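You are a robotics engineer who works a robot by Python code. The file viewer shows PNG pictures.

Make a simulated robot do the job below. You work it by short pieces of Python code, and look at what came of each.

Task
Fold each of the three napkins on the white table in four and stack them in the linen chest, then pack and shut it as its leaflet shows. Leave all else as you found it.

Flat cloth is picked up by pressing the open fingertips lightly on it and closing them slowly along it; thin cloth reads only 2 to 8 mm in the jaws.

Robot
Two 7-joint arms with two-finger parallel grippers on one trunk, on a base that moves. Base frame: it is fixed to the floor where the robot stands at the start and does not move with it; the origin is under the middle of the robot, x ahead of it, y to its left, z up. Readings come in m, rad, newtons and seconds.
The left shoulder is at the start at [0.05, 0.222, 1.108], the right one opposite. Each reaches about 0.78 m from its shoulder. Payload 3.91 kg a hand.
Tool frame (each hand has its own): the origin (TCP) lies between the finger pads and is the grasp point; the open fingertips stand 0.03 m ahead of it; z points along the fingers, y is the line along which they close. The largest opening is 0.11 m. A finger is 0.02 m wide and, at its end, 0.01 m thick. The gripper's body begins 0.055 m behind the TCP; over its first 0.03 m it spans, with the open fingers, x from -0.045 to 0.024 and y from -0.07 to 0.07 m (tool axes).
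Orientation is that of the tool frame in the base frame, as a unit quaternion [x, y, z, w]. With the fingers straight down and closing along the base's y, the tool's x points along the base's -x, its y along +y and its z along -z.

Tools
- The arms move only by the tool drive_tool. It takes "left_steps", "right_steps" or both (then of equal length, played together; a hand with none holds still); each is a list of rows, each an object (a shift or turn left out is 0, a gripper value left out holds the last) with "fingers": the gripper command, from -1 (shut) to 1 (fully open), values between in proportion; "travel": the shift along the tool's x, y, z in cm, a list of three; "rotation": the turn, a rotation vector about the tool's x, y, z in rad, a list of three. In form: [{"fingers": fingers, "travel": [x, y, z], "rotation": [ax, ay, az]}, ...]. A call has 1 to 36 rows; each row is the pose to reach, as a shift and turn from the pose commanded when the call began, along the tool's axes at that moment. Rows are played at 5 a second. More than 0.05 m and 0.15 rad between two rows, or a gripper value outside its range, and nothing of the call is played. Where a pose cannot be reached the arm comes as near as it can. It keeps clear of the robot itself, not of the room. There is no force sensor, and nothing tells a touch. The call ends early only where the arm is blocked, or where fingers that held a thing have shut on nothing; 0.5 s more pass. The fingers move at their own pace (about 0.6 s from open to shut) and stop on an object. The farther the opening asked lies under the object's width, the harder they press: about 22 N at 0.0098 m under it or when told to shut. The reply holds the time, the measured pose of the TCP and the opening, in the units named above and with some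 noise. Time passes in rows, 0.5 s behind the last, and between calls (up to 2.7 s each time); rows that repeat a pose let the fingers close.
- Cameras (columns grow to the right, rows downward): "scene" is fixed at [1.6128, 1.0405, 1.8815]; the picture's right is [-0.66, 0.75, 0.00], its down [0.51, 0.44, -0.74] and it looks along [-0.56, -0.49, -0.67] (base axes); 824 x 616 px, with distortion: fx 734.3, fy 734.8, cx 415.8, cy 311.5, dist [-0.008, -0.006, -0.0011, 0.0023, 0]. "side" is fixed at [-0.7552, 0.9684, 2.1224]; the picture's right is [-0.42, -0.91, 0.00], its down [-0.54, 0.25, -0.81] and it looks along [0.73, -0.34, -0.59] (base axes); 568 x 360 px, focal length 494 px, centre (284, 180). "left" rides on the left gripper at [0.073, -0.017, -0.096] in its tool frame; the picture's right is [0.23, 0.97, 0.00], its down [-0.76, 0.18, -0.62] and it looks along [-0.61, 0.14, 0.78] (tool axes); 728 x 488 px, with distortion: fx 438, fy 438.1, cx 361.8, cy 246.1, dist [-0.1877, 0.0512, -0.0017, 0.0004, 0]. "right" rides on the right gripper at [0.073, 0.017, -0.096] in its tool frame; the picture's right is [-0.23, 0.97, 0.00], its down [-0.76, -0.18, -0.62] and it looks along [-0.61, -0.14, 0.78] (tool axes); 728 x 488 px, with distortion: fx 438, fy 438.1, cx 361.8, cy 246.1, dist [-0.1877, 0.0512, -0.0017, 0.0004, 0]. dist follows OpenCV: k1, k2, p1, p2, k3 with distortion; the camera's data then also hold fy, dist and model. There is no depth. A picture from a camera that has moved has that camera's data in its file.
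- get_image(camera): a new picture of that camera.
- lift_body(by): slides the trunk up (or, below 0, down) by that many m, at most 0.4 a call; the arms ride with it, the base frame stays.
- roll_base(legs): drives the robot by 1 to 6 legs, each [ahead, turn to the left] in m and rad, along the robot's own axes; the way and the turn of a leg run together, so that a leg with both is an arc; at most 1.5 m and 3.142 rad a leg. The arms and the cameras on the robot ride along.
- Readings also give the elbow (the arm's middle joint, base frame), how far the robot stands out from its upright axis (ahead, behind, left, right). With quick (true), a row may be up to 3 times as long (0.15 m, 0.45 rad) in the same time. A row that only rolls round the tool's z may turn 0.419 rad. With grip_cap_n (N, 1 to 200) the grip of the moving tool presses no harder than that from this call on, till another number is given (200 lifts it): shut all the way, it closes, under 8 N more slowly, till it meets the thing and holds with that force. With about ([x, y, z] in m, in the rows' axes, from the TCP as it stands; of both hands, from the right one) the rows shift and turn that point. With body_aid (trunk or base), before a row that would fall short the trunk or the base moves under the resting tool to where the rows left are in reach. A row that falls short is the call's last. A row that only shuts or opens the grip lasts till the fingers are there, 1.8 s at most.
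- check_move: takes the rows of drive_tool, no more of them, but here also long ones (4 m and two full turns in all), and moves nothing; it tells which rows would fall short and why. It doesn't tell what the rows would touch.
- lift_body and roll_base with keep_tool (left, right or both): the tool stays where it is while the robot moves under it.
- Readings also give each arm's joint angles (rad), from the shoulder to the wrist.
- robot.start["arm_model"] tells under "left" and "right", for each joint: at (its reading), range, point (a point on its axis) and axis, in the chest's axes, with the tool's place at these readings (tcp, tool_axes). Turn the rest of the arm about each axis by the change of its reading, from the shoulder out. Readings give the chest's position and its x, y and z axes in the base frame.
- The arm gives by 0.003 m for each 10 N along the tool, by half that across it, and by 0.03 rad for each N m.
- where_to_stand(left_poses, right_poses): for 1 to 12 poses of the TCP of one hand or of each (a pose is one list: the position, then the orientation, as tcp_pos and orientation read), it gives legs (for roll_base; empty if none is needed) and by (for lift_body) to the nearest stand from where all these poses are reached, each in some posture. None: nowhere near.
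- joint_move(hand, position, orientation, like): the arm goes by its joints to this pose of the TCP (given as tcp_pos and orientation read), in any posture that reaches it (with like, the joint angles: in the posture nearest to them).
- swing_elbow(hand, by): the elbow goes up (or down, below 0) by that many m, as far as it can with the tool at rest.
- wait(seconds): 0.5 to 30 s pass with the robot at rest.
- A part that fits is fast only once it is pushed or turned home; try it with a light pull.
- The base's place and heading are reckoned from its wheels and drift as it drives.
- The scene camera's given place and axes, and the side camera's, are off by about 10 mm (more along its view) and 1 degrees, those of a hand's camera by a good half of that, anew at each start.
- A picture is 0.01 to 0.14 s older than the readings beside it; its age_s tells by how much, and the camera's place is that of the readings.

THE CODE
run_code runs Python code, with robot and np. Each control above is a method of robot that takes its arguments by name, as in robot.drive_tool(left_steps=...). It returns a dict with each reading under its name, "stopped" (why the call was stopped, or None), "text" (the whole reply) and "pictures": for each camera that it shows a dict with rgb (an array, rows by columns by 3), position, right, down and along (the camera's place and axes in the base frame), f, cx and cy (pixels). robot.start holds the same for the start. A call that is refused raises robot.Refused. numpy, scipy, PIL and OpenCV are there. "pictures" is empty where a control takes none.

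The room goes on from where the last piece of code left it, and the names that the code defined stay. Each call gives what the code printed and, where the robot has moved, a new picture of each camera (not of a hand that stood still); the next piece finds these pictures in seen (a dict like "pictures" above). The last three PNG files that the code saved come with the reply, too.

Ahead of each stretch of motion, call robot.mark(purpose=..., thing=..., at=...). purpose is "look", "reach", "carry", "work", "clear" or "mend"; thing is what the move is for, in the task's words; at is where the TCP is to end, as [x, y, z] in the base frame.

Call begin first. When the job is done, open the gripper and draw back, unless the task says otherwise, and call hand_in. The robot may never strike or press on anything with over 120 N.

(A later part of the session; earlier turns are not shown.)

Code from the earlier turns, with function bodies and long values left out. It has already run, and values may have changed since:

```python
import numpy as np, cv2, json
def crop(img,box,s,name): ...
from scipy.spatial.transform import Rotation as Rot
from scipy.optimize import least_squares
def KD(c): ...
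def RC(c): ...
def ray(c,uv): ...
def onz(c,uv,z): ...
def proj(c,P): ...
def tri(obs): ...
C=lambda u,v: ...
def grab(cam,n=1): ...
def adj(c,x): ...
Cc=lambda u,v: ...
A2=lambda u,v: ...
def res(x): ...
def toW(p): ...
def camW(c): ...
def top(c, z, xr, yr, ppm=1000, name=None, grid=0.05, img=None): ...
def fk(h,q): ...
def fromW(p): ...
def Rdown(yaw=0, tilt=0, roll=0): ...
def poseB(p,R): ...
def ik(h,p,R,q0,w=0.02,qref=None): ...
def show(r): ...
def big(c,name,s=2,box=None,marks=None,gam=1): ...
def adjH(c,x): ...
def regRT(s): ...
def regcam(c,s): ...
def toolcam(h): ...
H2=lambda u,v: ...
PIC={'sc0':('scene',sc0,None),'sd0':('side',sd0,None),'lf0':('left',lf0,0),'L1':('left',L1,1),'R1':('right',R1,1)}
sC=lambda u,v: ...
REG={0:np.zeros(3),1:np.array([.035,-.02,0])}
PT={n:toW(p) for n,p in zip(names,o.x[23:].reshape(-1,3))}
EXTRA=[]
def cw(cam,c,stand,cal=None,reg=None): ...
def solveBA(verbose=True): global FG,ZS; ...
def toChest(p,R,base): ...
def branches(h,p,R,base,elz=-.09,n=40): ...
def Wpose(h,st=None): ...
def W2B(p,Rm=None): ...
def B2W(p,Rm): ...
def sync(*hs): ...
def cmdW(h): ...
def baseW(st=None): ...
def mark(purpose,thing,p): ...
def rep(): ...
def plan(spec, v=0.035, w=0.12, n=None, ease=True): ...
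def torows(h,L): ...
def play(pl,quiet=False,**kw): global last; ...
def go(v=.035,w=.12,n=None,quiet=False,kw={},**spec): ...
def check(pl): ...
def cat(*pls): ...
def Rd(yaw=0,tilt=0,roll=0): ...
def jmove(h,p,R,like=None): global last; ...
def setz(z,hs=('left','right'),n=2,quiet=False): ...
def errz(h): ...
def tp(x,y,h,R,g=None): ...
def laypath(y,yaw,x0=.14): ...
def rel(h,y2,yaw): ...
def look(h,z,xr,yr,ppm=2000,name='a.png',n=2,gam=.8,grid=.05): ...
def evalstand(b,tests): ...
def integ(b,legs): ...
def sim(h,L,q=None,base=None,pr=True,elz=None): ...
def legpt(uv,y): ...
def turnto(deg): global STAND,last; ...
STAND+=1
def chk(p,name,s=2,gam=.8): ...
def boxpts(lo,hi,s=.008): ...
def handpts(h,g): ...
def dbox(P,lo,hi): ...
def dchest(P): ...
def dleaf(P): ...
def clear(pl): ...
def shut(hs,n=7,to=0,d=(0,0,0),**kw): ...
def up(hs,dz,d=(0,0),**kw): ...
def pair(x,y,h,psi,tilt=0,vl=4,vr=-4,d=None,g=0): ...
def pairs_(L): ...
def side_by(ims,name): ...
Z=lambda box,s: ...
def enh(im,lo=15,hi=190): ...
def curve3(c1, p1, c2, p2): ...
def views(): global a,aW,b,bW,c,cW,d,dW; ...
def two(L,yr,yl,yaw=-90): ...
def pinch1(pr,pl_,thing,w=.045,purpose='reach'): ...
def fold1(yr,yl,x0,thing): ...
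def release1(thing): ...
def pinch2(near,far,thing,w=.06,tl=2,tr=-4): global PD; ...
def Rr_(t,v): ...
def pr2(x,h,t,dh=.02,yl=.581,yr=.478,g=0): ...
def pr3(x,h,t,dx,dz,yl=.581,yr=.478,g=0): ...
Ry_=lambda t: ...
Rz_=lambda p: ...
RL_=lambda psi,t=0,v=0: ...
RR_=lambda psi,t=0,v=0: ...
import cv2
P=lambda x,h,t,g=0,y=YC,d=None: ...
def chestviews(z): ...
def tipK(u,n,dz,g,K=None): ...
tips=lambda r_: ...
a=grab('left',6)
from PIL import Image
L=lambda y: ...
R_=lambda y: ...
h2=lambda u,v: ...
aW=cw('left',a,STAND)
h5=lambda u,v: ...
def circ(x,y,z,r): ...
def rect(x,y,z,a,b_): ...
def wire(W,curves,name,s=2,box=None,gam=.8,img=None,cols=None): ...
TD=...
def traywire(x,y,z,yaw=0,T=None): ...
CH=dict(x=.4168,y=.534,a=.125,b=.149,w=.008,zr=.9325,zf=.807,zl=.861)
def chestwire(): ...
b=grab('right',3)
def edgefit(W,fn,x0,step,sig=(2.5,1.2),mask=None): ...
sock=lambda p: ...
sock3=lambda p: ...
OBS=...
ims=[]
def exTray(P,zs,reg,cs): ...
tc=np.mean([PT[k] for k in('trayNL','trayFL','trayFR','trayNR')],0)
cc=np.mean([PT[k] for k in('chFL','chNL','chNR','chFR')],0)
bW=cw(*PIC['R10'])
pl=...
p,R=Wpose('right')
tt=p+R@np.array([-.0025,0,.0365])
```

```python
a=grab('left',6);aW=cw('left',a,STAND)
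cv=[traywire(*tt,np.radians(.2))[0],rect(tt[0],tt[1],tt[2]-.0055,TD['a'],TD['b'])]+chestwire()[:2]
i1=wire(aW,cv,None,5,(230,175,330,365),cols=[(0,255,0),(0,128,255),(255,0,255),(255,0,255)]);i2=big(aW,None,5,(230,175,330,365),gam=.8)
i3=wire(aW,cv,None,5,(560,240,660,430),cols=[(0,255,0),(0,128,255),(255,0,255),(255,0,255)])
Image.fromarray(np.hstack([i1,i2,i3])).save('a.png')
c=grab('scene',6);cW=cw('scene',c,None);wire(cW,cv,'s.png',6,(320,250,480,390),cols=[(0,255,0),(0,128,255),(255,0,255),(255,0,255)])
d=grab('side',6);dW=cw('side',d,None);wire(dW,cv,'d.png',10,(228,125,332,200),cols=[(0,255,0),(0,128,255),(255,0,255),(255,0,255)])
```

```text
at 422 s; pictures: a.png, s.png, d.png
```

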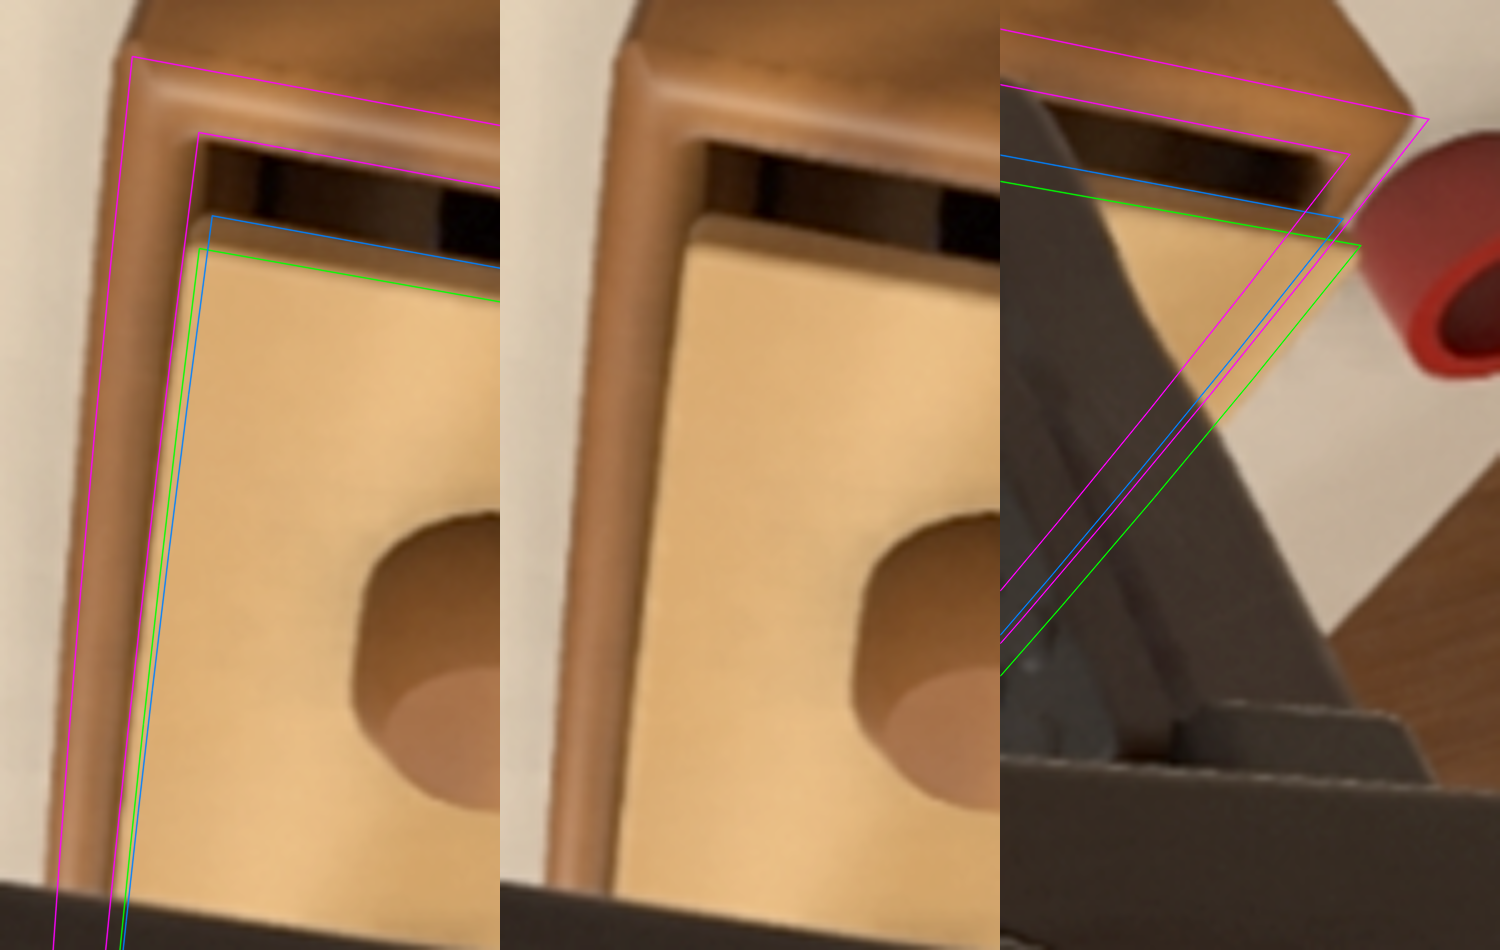

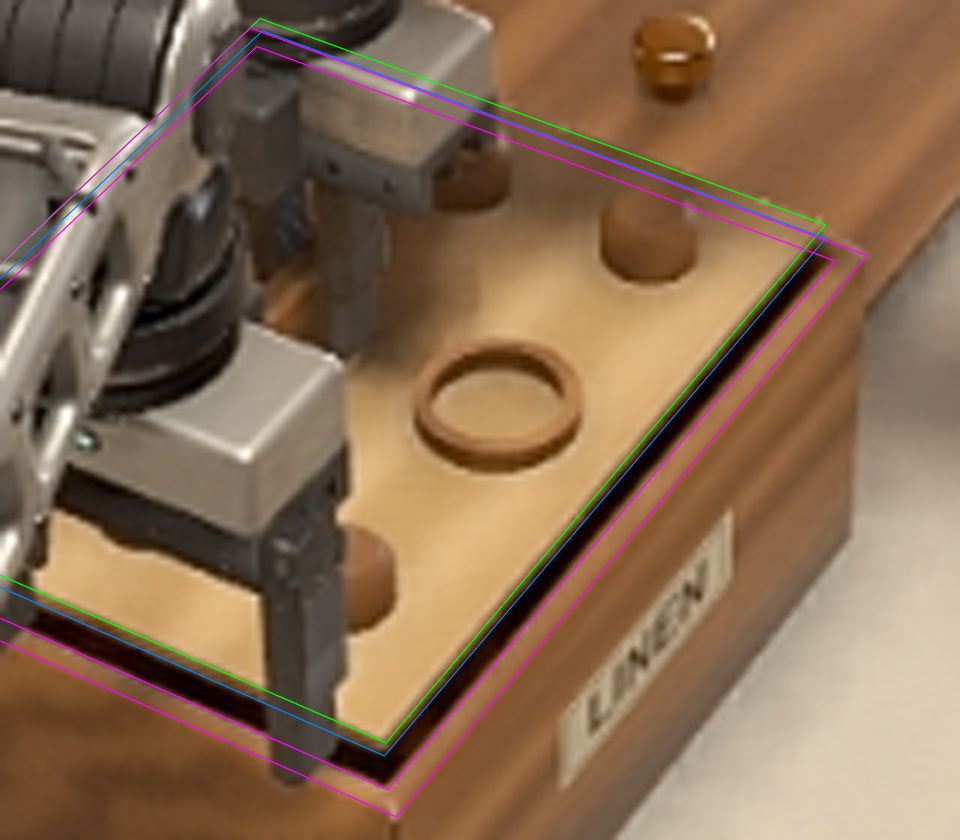

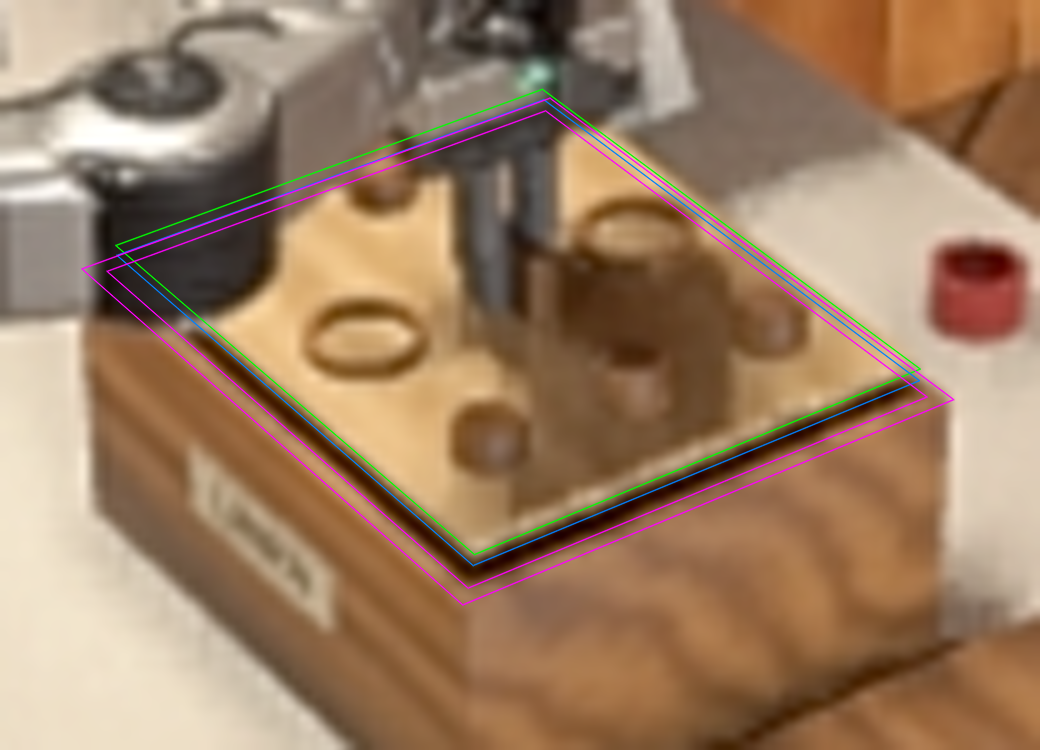

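```python
R=cmdW('right')[1]
pl=plan(dict(right=[tp(.4150,.5325,.148,R),tp(.4150,.5325,.132,R)]),v=[.004,.006]);mark('carry','tray',(.415,.5325,.903));play(pl)
p,Rm=Wpose('right');e=p-cmdW('right')[0]
if abs(e[2])<.0012:
    pl=plan(dict(right=[tp(.4150,.5325,.083,R),tp(.4150,.5325,.0725,R)]),v=[.016,.005]);play(pl)
views();p,R=Wpose('right');tt=p+R@np.array([-.0025,0,.0365]);print(tt)
wire(aW,traywire(*tt,np.radians(.2))+chestwire()[:2],'a.png',2);wire(bW,traywire(*tt,np.radians(.2))+chestwire()[:2],'b.png',2)
```

```text
left p [0.3338 0.7374 1.0401] err mm [-0.  -0.6  0.1] rot [-0.    -0.004  0.003] open 0.0903 q [ 1.61  0.41 -1.46  1.59  1.61 -1.7  -0.26] el [0.24 1.01 1.19]
right p [0.4151 0.5317 0.9621] err mm [ 0.1 -0.8  0.1] rot [ 0.008 -0.001 -0.002] open 0.0141 q [ 1.51  0.35 -1.56  1.07 -1.61  1.53  2.17] el [0.17 0.38 1.16]
base [-0.1289  0.7296  1.1795 -0.1246] stopped None {"right joints allow a turn about the tool's z of": [0.698, -5.061]}
left p [0.3339 0.7374 1.0402] err mm [ 0.1 -0.5  0.2] rot [-0.    -0.004  0.003] open 0.0903 q [ 1.61  0.41 -1.46  1.59  1.61 -1.7  -0.26] el [0.24 1.01 1.19]
right p [0.4145 0.5314 0.9018] err mm [-0.5 -1.1 -0.7] rot [-0.008 -0.001 -0.002] open 0.0141 q [ 1.42  0.32 -1.6   1.03 -1.66  1.43  2.15] el [0.17 0.39 1.13]
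base [-0.1288  0.7298  1.1794 -0.1246] stopped None {"right joints allow a turn about the tool's z of": [0.873, -5.061]}
[0.4146 0.5336 0.8653]
at 425 s; pictures: scene, right, side, a.png, b.png
```

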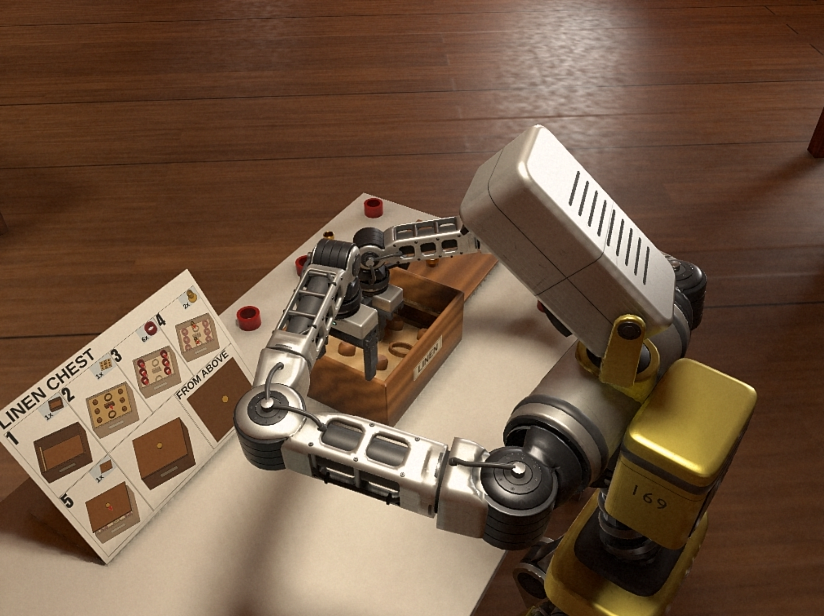

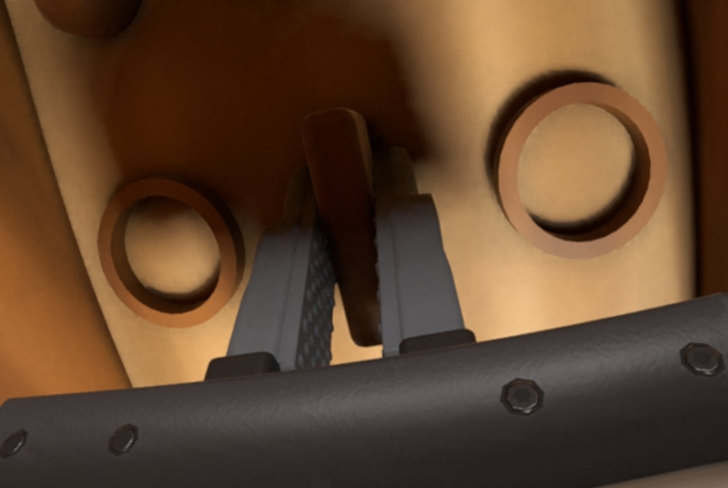

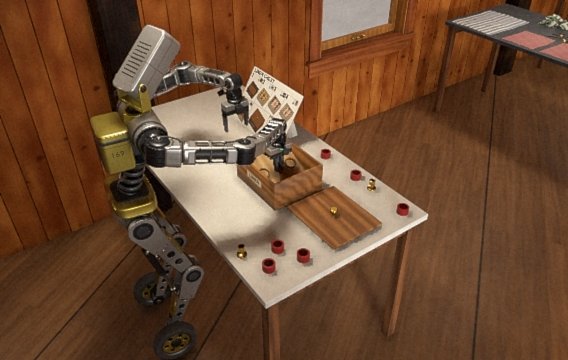

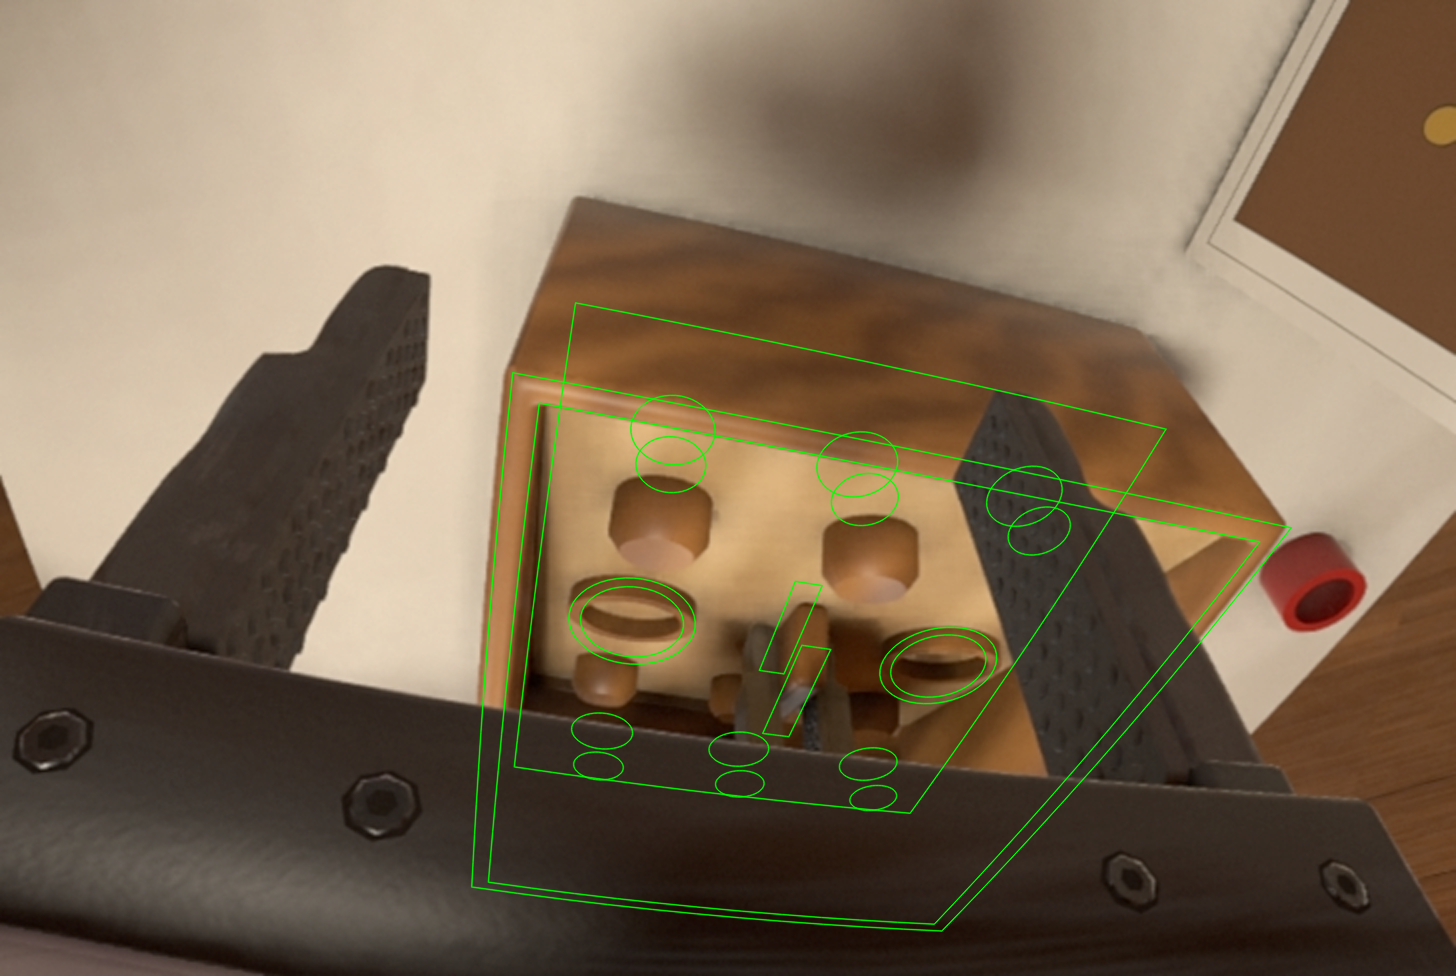

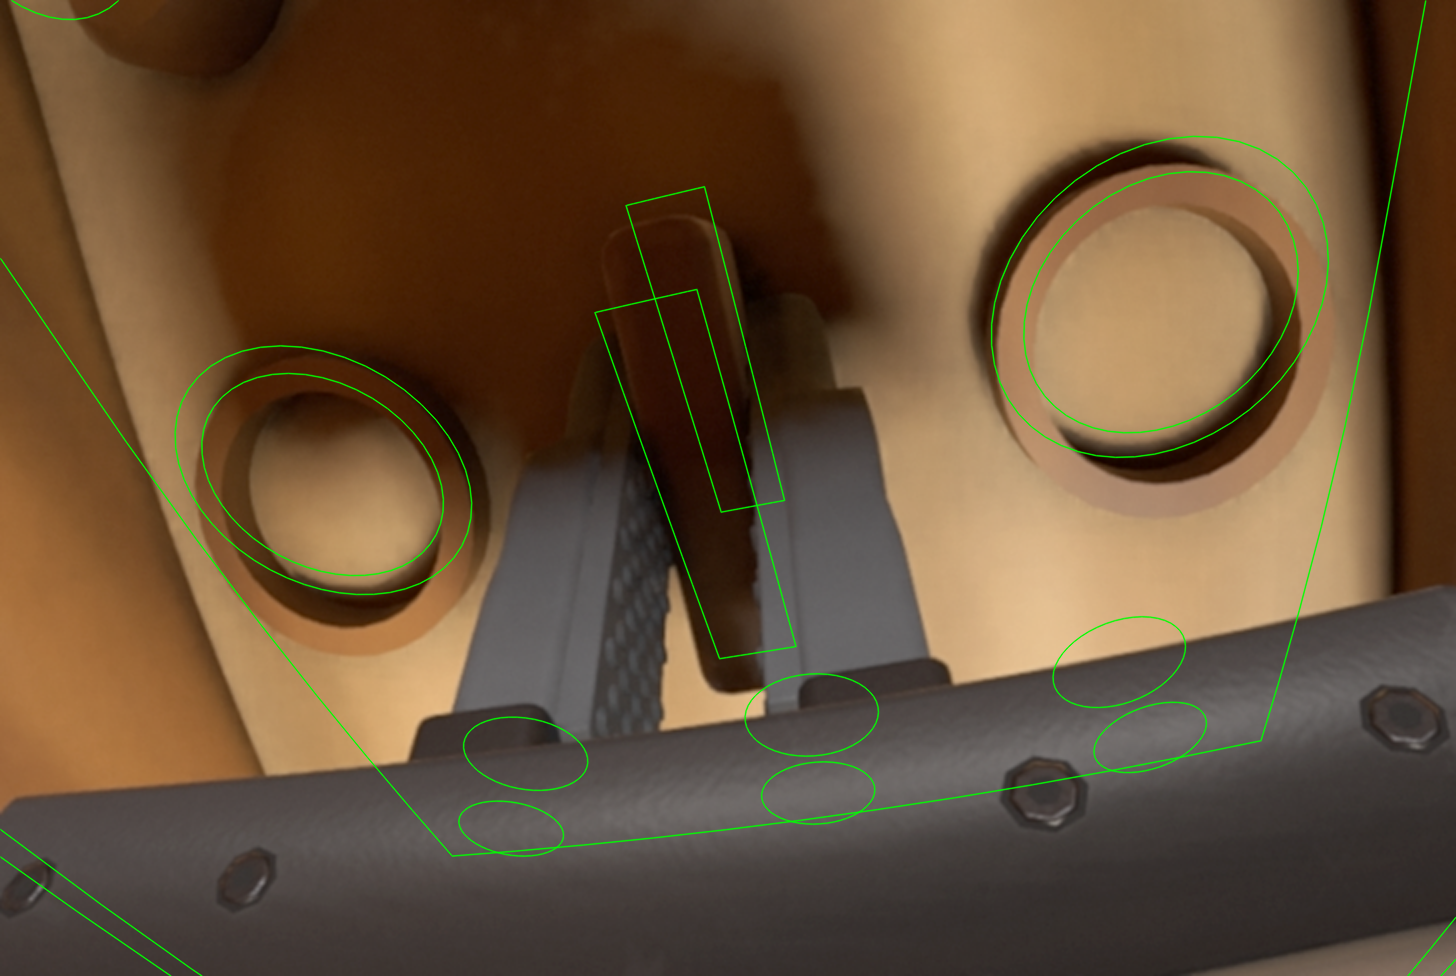

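```python
a=grab('left',5);b=grab('right',5);aW=cw('left',a,STAND);bW=cw('right',b,STAND);PIC['L12']=('left',a,STAND);PIC['R12']=('right',b,STAND)
D=TD
obs=[(bW,(-D['sx'],0,D['sh']),h2(1166,342)),(bW,(D['sx'],0,D['sh']),h2(338,510)),(aW,(-D['px'],D['py'],D['ph']),h2(658,553)),(aW,(0,D['py'],D['ph']),h2(869,589)),(aW,(-D['sx'],0,D['sh']),h2(630,622)),(aW,(D['sx'],0,D['sh']),h2(940,665)),(aW,(-D['px'],-D['py'],D['ph']),h2(603,699))]
def fitpose(obs,x0):
    o=least_squares(lambda x:np.concatenate([proj(W,(Rot.from_rotvec(x[3:]).apply(p)+x[:3])[None])[0]-uv for W,p,uv in obs]),x0);print(o.fun.round(1));return o.x
x=fitpose(obs,[.415,.54,.87,.4,0,0]);print(x,np.degrees(x[3:]));Rt=Rot.from_rotvec(x[3:]).as_matrix()
for sy in(-1,1):
    for z in(0,-.0055): print(sy,z,x[:3]+Rt@[0,sy*D['b'],z])
wire(aW,traywire(*x[:3],T=Rt),'a.png',3,(230,160,680,400));wire(bW,traywire(*x[:3],T=Rt),'b.png',2);big(a,'c.png',3,(230,160,680,400),gam=.9)
```

```text
[ 2.1 -0.3 -1.7 -0.1  0.1  0.5  0.1 -1.   0.7 -1.7  0.7 -1.5  1.4 -0.5]
[0.4138 0.5423 0.8677 0.4045 0.0025 0.009 ] [23.1738  0.1443  0.5141]
-1 0 [0.415  0.4149 0.8132]
-1 -0.0055 [0.4149 0.4171 0.8081]
1 0 [0.4127 0.6696 0.9222]
1 -0.0055 [0.4127 0.6717 0.9171]
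at 425 s; pictures: a.png, b.png, c.png
```

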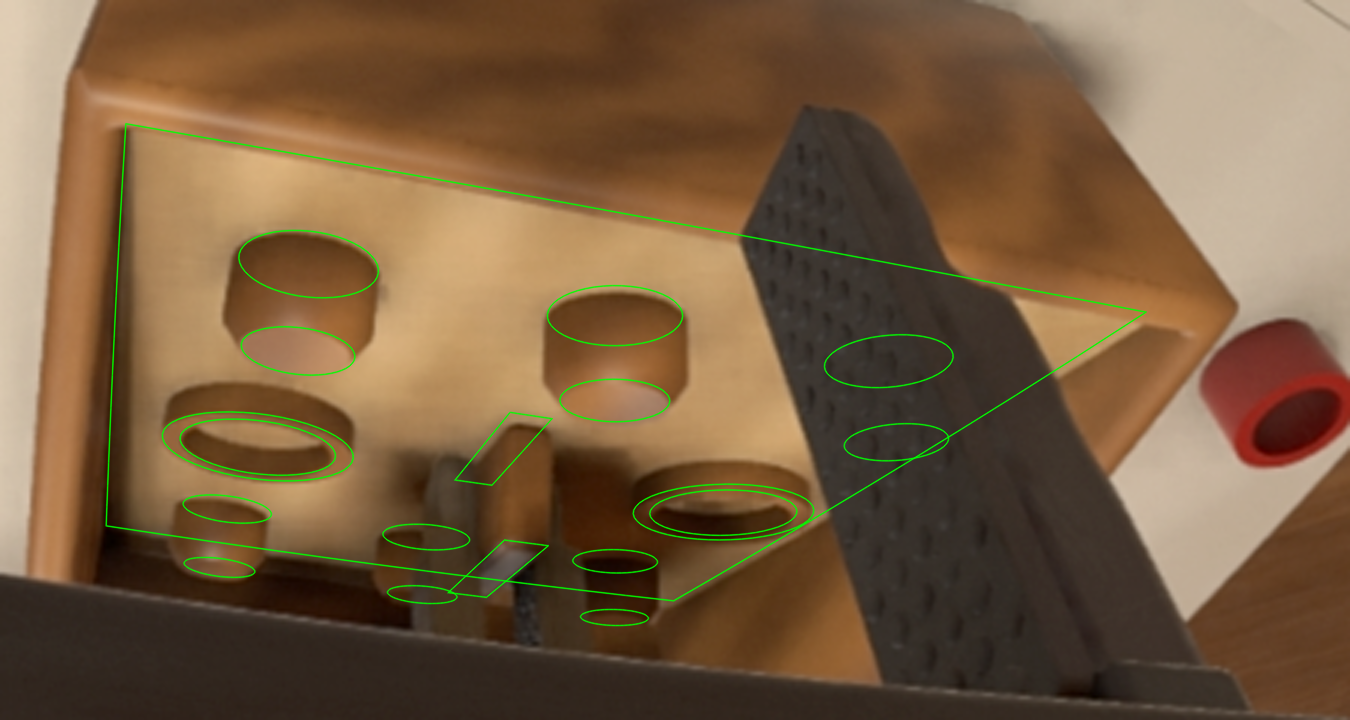

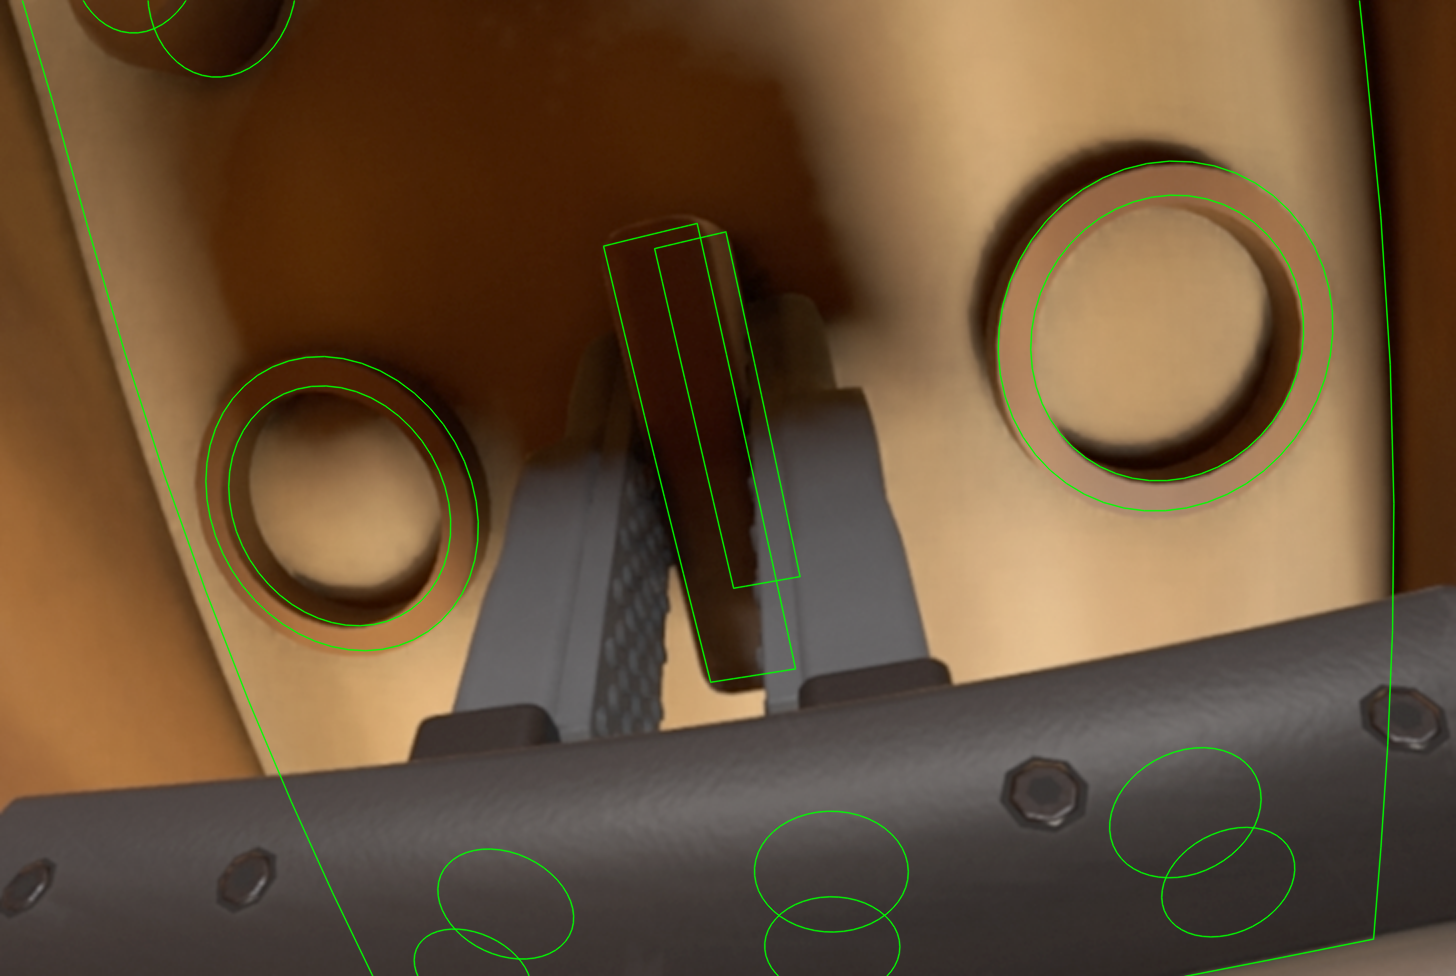

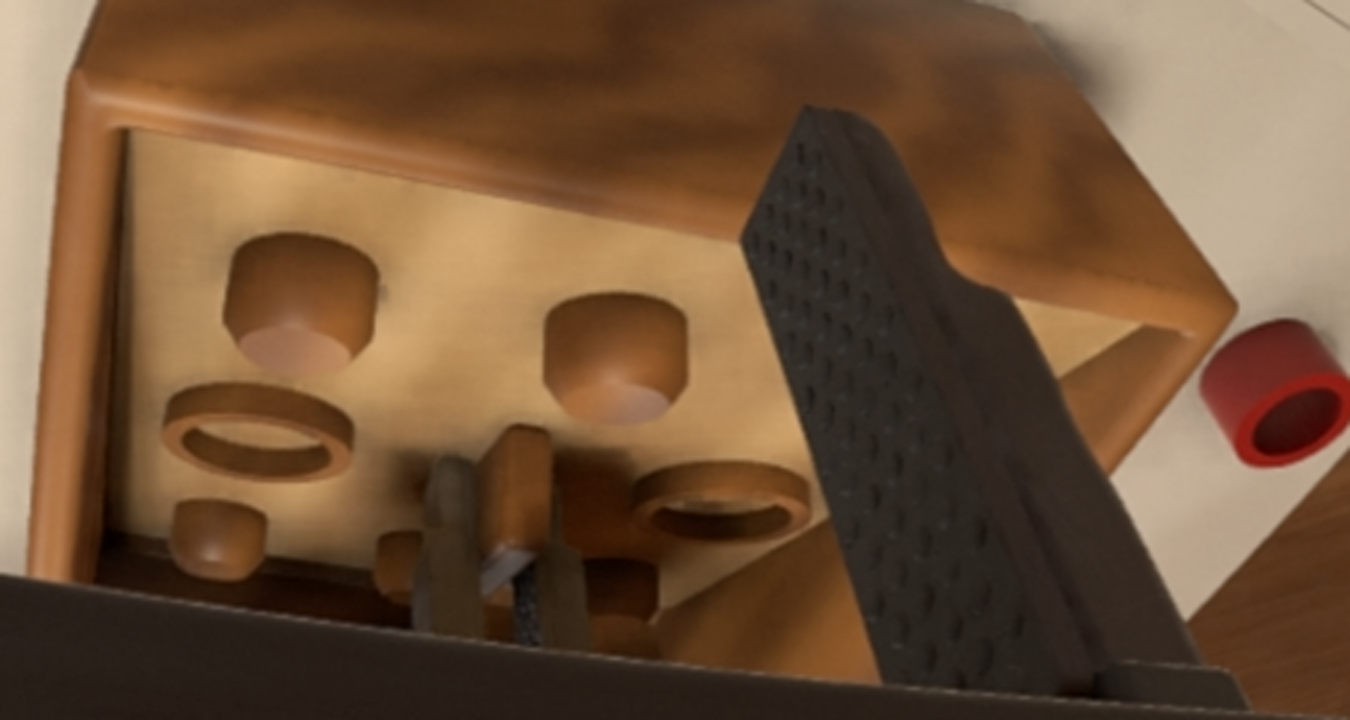

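```python
W5=cw(*PIC['R5']);W6=cw(*PIC['R6'])
top(W5,.861,(.42,.56),(.37,.43),6000,'a.png',.005);top(W6,.861,(.42,.56),(.37,.43),6000,'b.png',.005)
Image.fromarray(np.hstack([np.array(Image.open(f).convert('RGB')) for f in('a.png','b.png')])).save('a.png')
pm,Rm=Wpose('right');pc,Rc=cmdW('right')
Rrel=Rm.T@Rt;prel=Rm.T@(x[:3]-pm);print(prel,np.degrees(Rot.from_matrix(Rrel).as_rotvec()))
yaw0=np.radians(.3)
def traypose(ye,ze,deg,g=0,xx=.4142):
    Rt_=Rot.from_euler('z',yaw0).as_matrix()@Rot.from_euler('x',np.radians(deg)).as_matrix();o=np.array([xx,ye,ze])-Rot.from_euler('x',np.radians(deg)).apply([0,-TD['b'],-.0055]);Rh=Rt_@Rrel.T
    return (o-Rh@prel+np.array([0,.001,0]),Rh,g)
wp=[traypose(.4125,.836,21.5),traypose(.410,.866,18.5),traypose(.397,.868,16),traypose(.395,.864,8),traypose(.394,.8625,2.5)]
pL,RL=cmdW('left')
pl=plan(dict(right=wp,left=[(pL+[0,.008,.002],),(pL+[0,.02,.005],),(pL+[0,.03,.01],),(pL+[0,.045,.02],),(pL+[0,.05,.03],)]),v=[.007,.008,.005,.012,.012],w=.04);check(pl);clear(pl)
for p_,R_,g_ in pl['right']:
    Rt_=R_@Rrel;o=p_+R_@prel-[0,.001,0];print((o+Rt_@[0,-TD['b'],-.0055])[1:].round(4),(o+Rt_@[0,TD['b'],-.0055])[1:].round(4))
```

```text
[-0.0111  0.0007  0.034 ] [-113.9299  114.7279  -24.1174]
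16 every row is in reach
{'hh': (0.0801, 15), 'ch': (0.0461, 15), 'leaf': (0.1232, 15), 'zmin': (0.8756, 0)}
[0.4169 0.8117] [0.6712 0.9214]
[0.4151 0.8194] [0.6706 0.9265]
[0.4136 0.8275] [0.6702 0.9318]
[0.4125 0.8358] [0.6702 0.9374]
[0.4115 0.8469] [0.6709 0.9441]
[0.411  0.8586] [0.672  0.9514]
[0.4101 0.8657] [0.6727 0.9541]
[0.4054 0.8674] [0.6696 0.9509]
[0.3984 0.8679] [0.6641 0.9464]
[0.3956 0.8688] [0.6636 0.9391]
[0.3948 0.868 ] [0.6653 0.9278]
[0.395  0.8657] [0.6676 0.9151]
[0.395 0.864] [0.6693 0.9028]
[0.3946 0.8633] [0.6701 0.8914]
[0.3942 0.8627] [0.6706 0.8802]
[0.394  0.8625] [0.6707 0.8746]
at 425 s; pictures: scene, side, b.png, a.png
```

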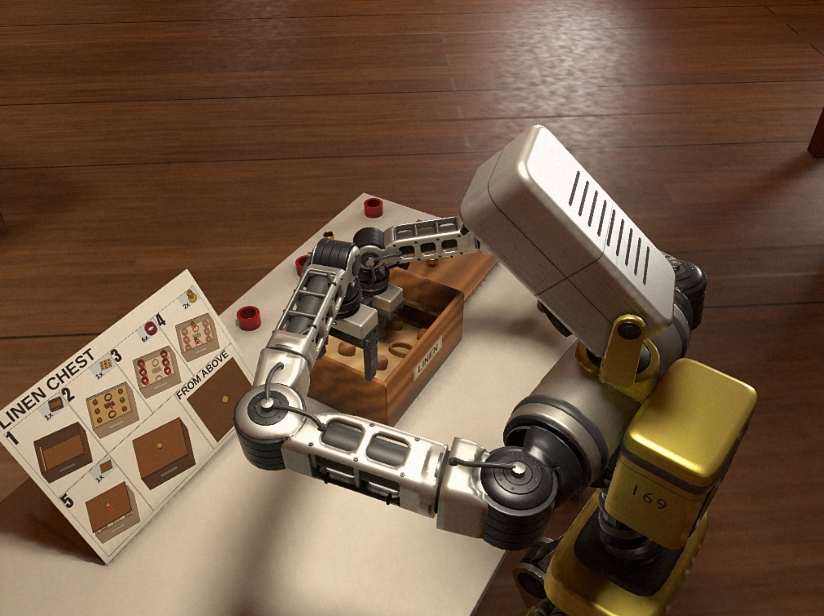

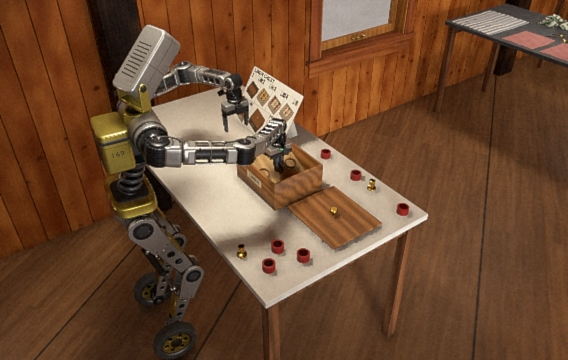

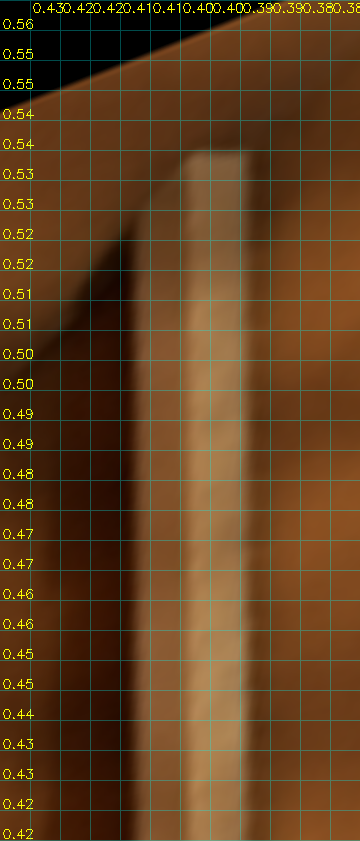

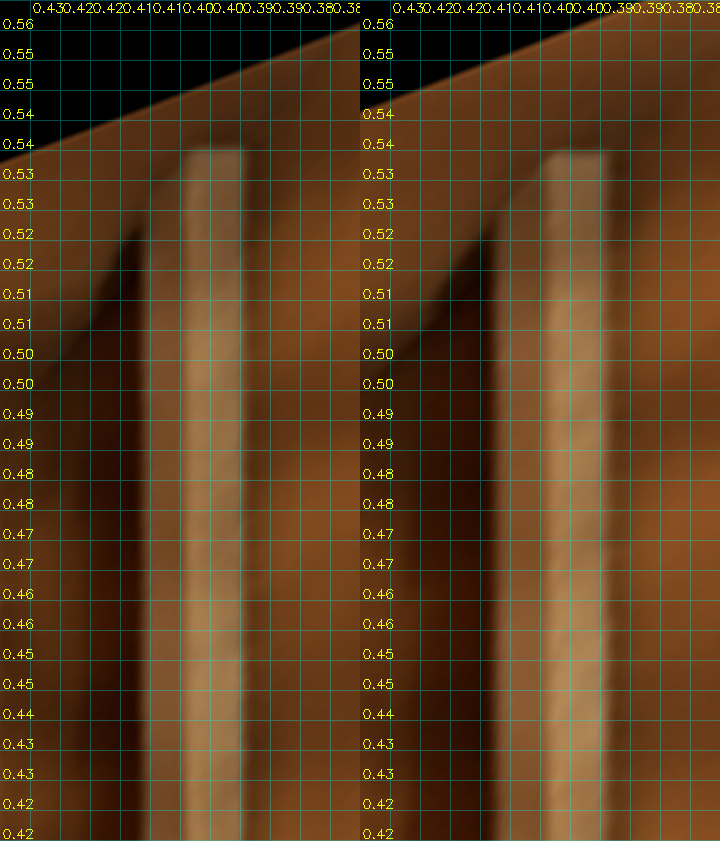

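```python
wp=[traypose(.4125,.836,21.5),traypose(.410,.866,18.5),traypose(.396,.868,16),traypose(.3935,.864,8),traypose(.3925,.8615,2.5)]
pl=plan(dict(right=wp,left=[(pL+[0,.003,.002],),(pL+[0,.008,.005],),(pL+[0,.012,.01],),(pL+[0,.018,.02],),(pL+[0,.02,.03],)]),v=[.007,.008,.005,.012,.012],w=.04);clear(pl)
mark('mend','tray',pl['right'][-1][0]);play(pl)
views();pm,Rm=Wpose('right');Rt2=Rm@Rrel;o=pm+Rm@prel;print(o,np.degrees(Rot.from_matrix(Rt2).as_rotvec()))
wire(aW,traywire(*o,T=Rt2),'a.png',2);wire(bW,traywire(*o,T=Rt2),'b.png',2)
```

```text
{'hh': (0.0525, 15), 'ch': (0.0459, 15), 'leaf': (0.1246, 15), 'zmin': (0.8756, 0)}
left p [0.3336 0.7579 1.0702] err mm [-0.2 -0.   0.2] rot [-0.    -0.002  0.003] open 0.0903 q [ 1.66  0.46 -1.42  1.61  1.65 -1.75 -0.28] el [0.24 1.02 1.21]
right p [0.4143 0.5331 0.9095] err mm [-0.5 -0.4  0.7] rot [-0.006  0.002  0.001] open 0.0141 q [ 1.48  0.15 -1.76  0.96 -1.82  1.59  2.28] el [0.18 0.44 1.15]
base [-0.1287  0.73    1.1795 -0.1246] stopped None {"left joints allow a turn about the tool's z of": [2.618, -3.316], "right joints allow a turn about the tool's z of": [0.698, -5.236]}
[0.4136 0.531  0.8738] [2.1824 0.1149 0.3537]
at 429 s; pictures: scene, right, left, side, a.png, b.png
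```

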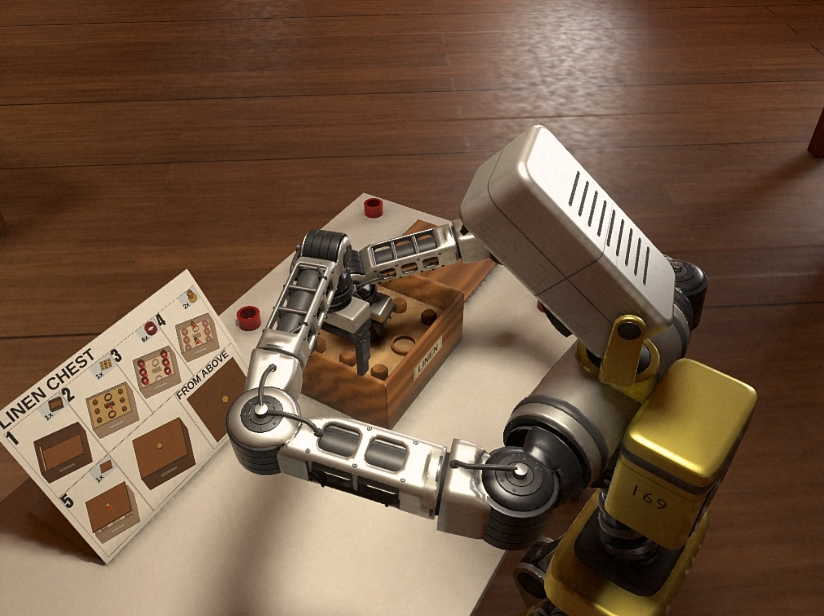

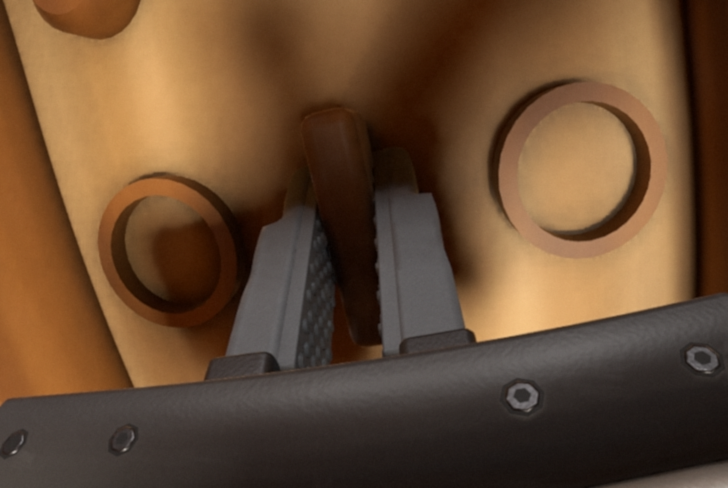

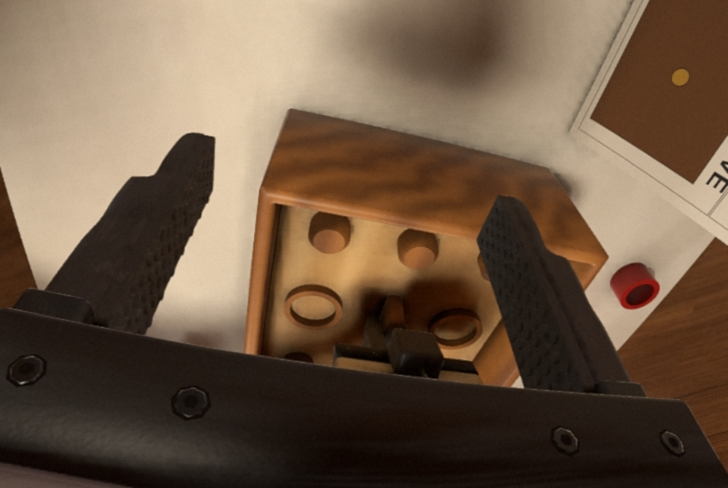

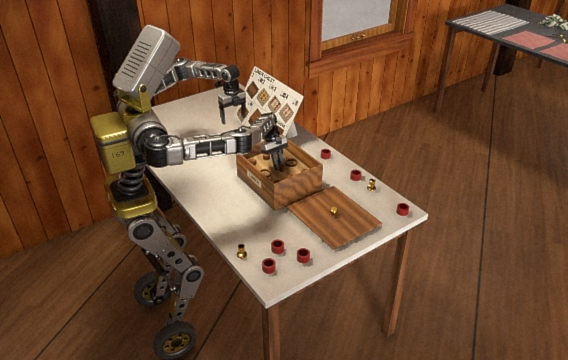

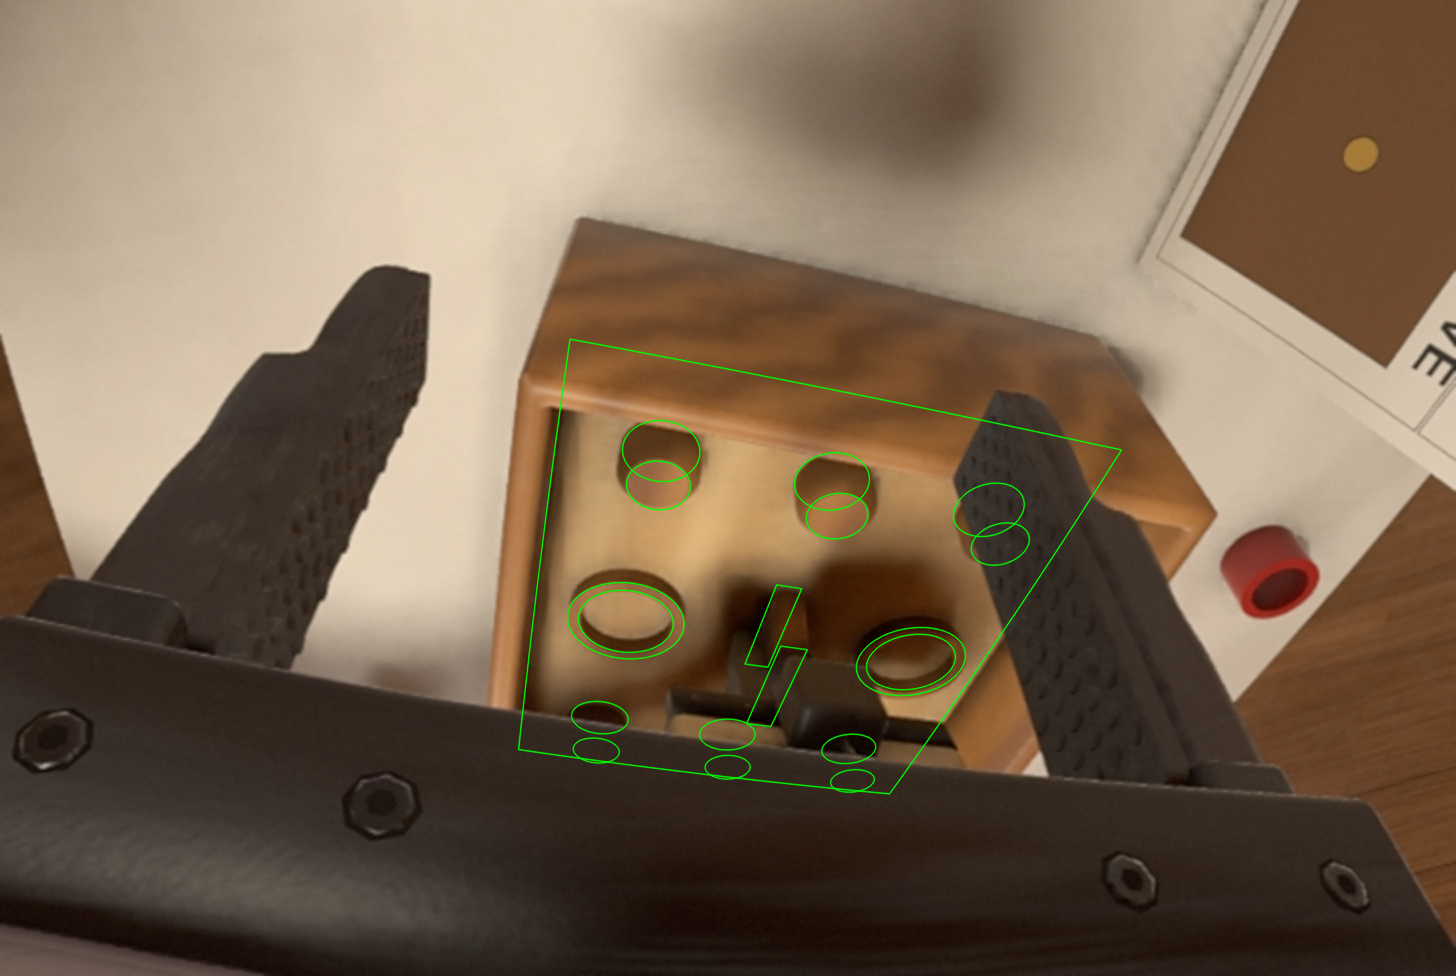

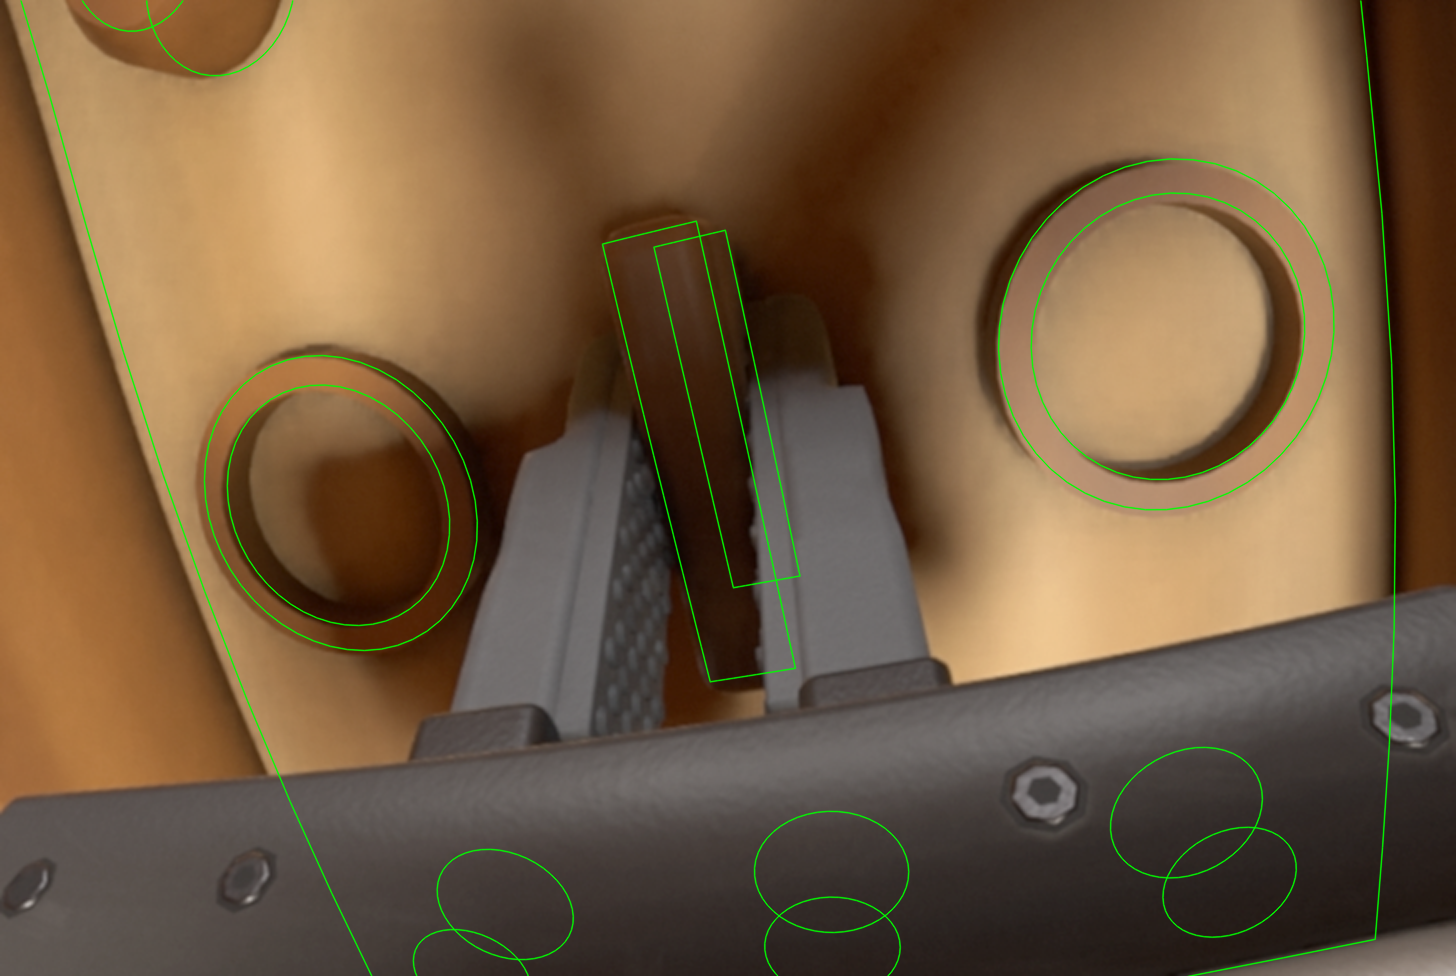

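```python
pl=plan(dict(right=[traypose(.3925,.8575,.2)]),v=.004,w=.02);mark('carry','tray',pl['right'][-1][0]);play(pl)
pm,Rm=Wpose('right');print(pm+Rm@prel)
p,R=cmdW('right')
pl=plan(dict(right=[(p+[0,0,.0015],R,.03),(p+[0,.006,.02],R,.04),(p+[-.004,.004,.07],RR_(-90,0,8),.05)]),v=[.001,.012,.025]);clear(pl);mark('clear','tray',pl['right'][-1][0]);play(pl)
views();PIC['R13']=('right',b,STAND);PIC['L13']=('left',a,STAND)
wire(aW,traywire(.4138,.531,.865,np.radians(.3)),'a.png',2);wire(bW,traywire(.4138,.531,.865,np.radians(.3)),'b.png',2)
```

```text
left p [0.3326 0.7577 1.0705] err mm [-1.2 -0.2  0.5] rot [-0.    -0.004  0.003] open 0.0903 q [ 1.66  0.46 -1.42  1.61  1.65 -1.75 -0.28] el [0.24 1.02 1.21]
right p [0.4142 0.5337 0.9061] err mm [-0.6 -1.6  7. ] rot [ 0.01   0.002 -0.001] open 0.0141 q [ 1.47  0.13 -1.77  0.93 -1.83  1.6   2.28] el [0.18 0.45 1.14]
base [-0.13    0.73    1.1798 -0.1246] stopped None {"right joints allow a turn about the tool's z of": [0.698, -5.236]}
[0.4135 0.5308 0.8704]
{'hh': (0.0361, 3), 'ch': (0.0447, 0), 'leaf': (0.1189, 0), 'zmin': (0.8677, 0)}
left p [0.3338 0.7575 1.0704] err mm [ 0.  -0.5  0.4] rot [-0.    -0.004  0.003] open 0.0903 q [ 1.66  0.46 -1.42  1.61  1.65 -1.75 -0.28] el [0.24 1.02 1.21]
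right p [0.4104 0.5385 0.9694] err mm [-0.4 -0.8  0.3] rot [-0.003  0.    -0.002] open 0.0511 q [ 1.55  0.28 -1.61  1.08 -1.68  1.61  2.24] el [0.17 0.4  1.17]
base [-0.1291  0.73    1.1795 -0.1246] stopped None {"right joints allow a turn about the tool's z of": [0.698, -5.236]}
at 432 s; pictures: scene, right, side, a.png, b.png
```

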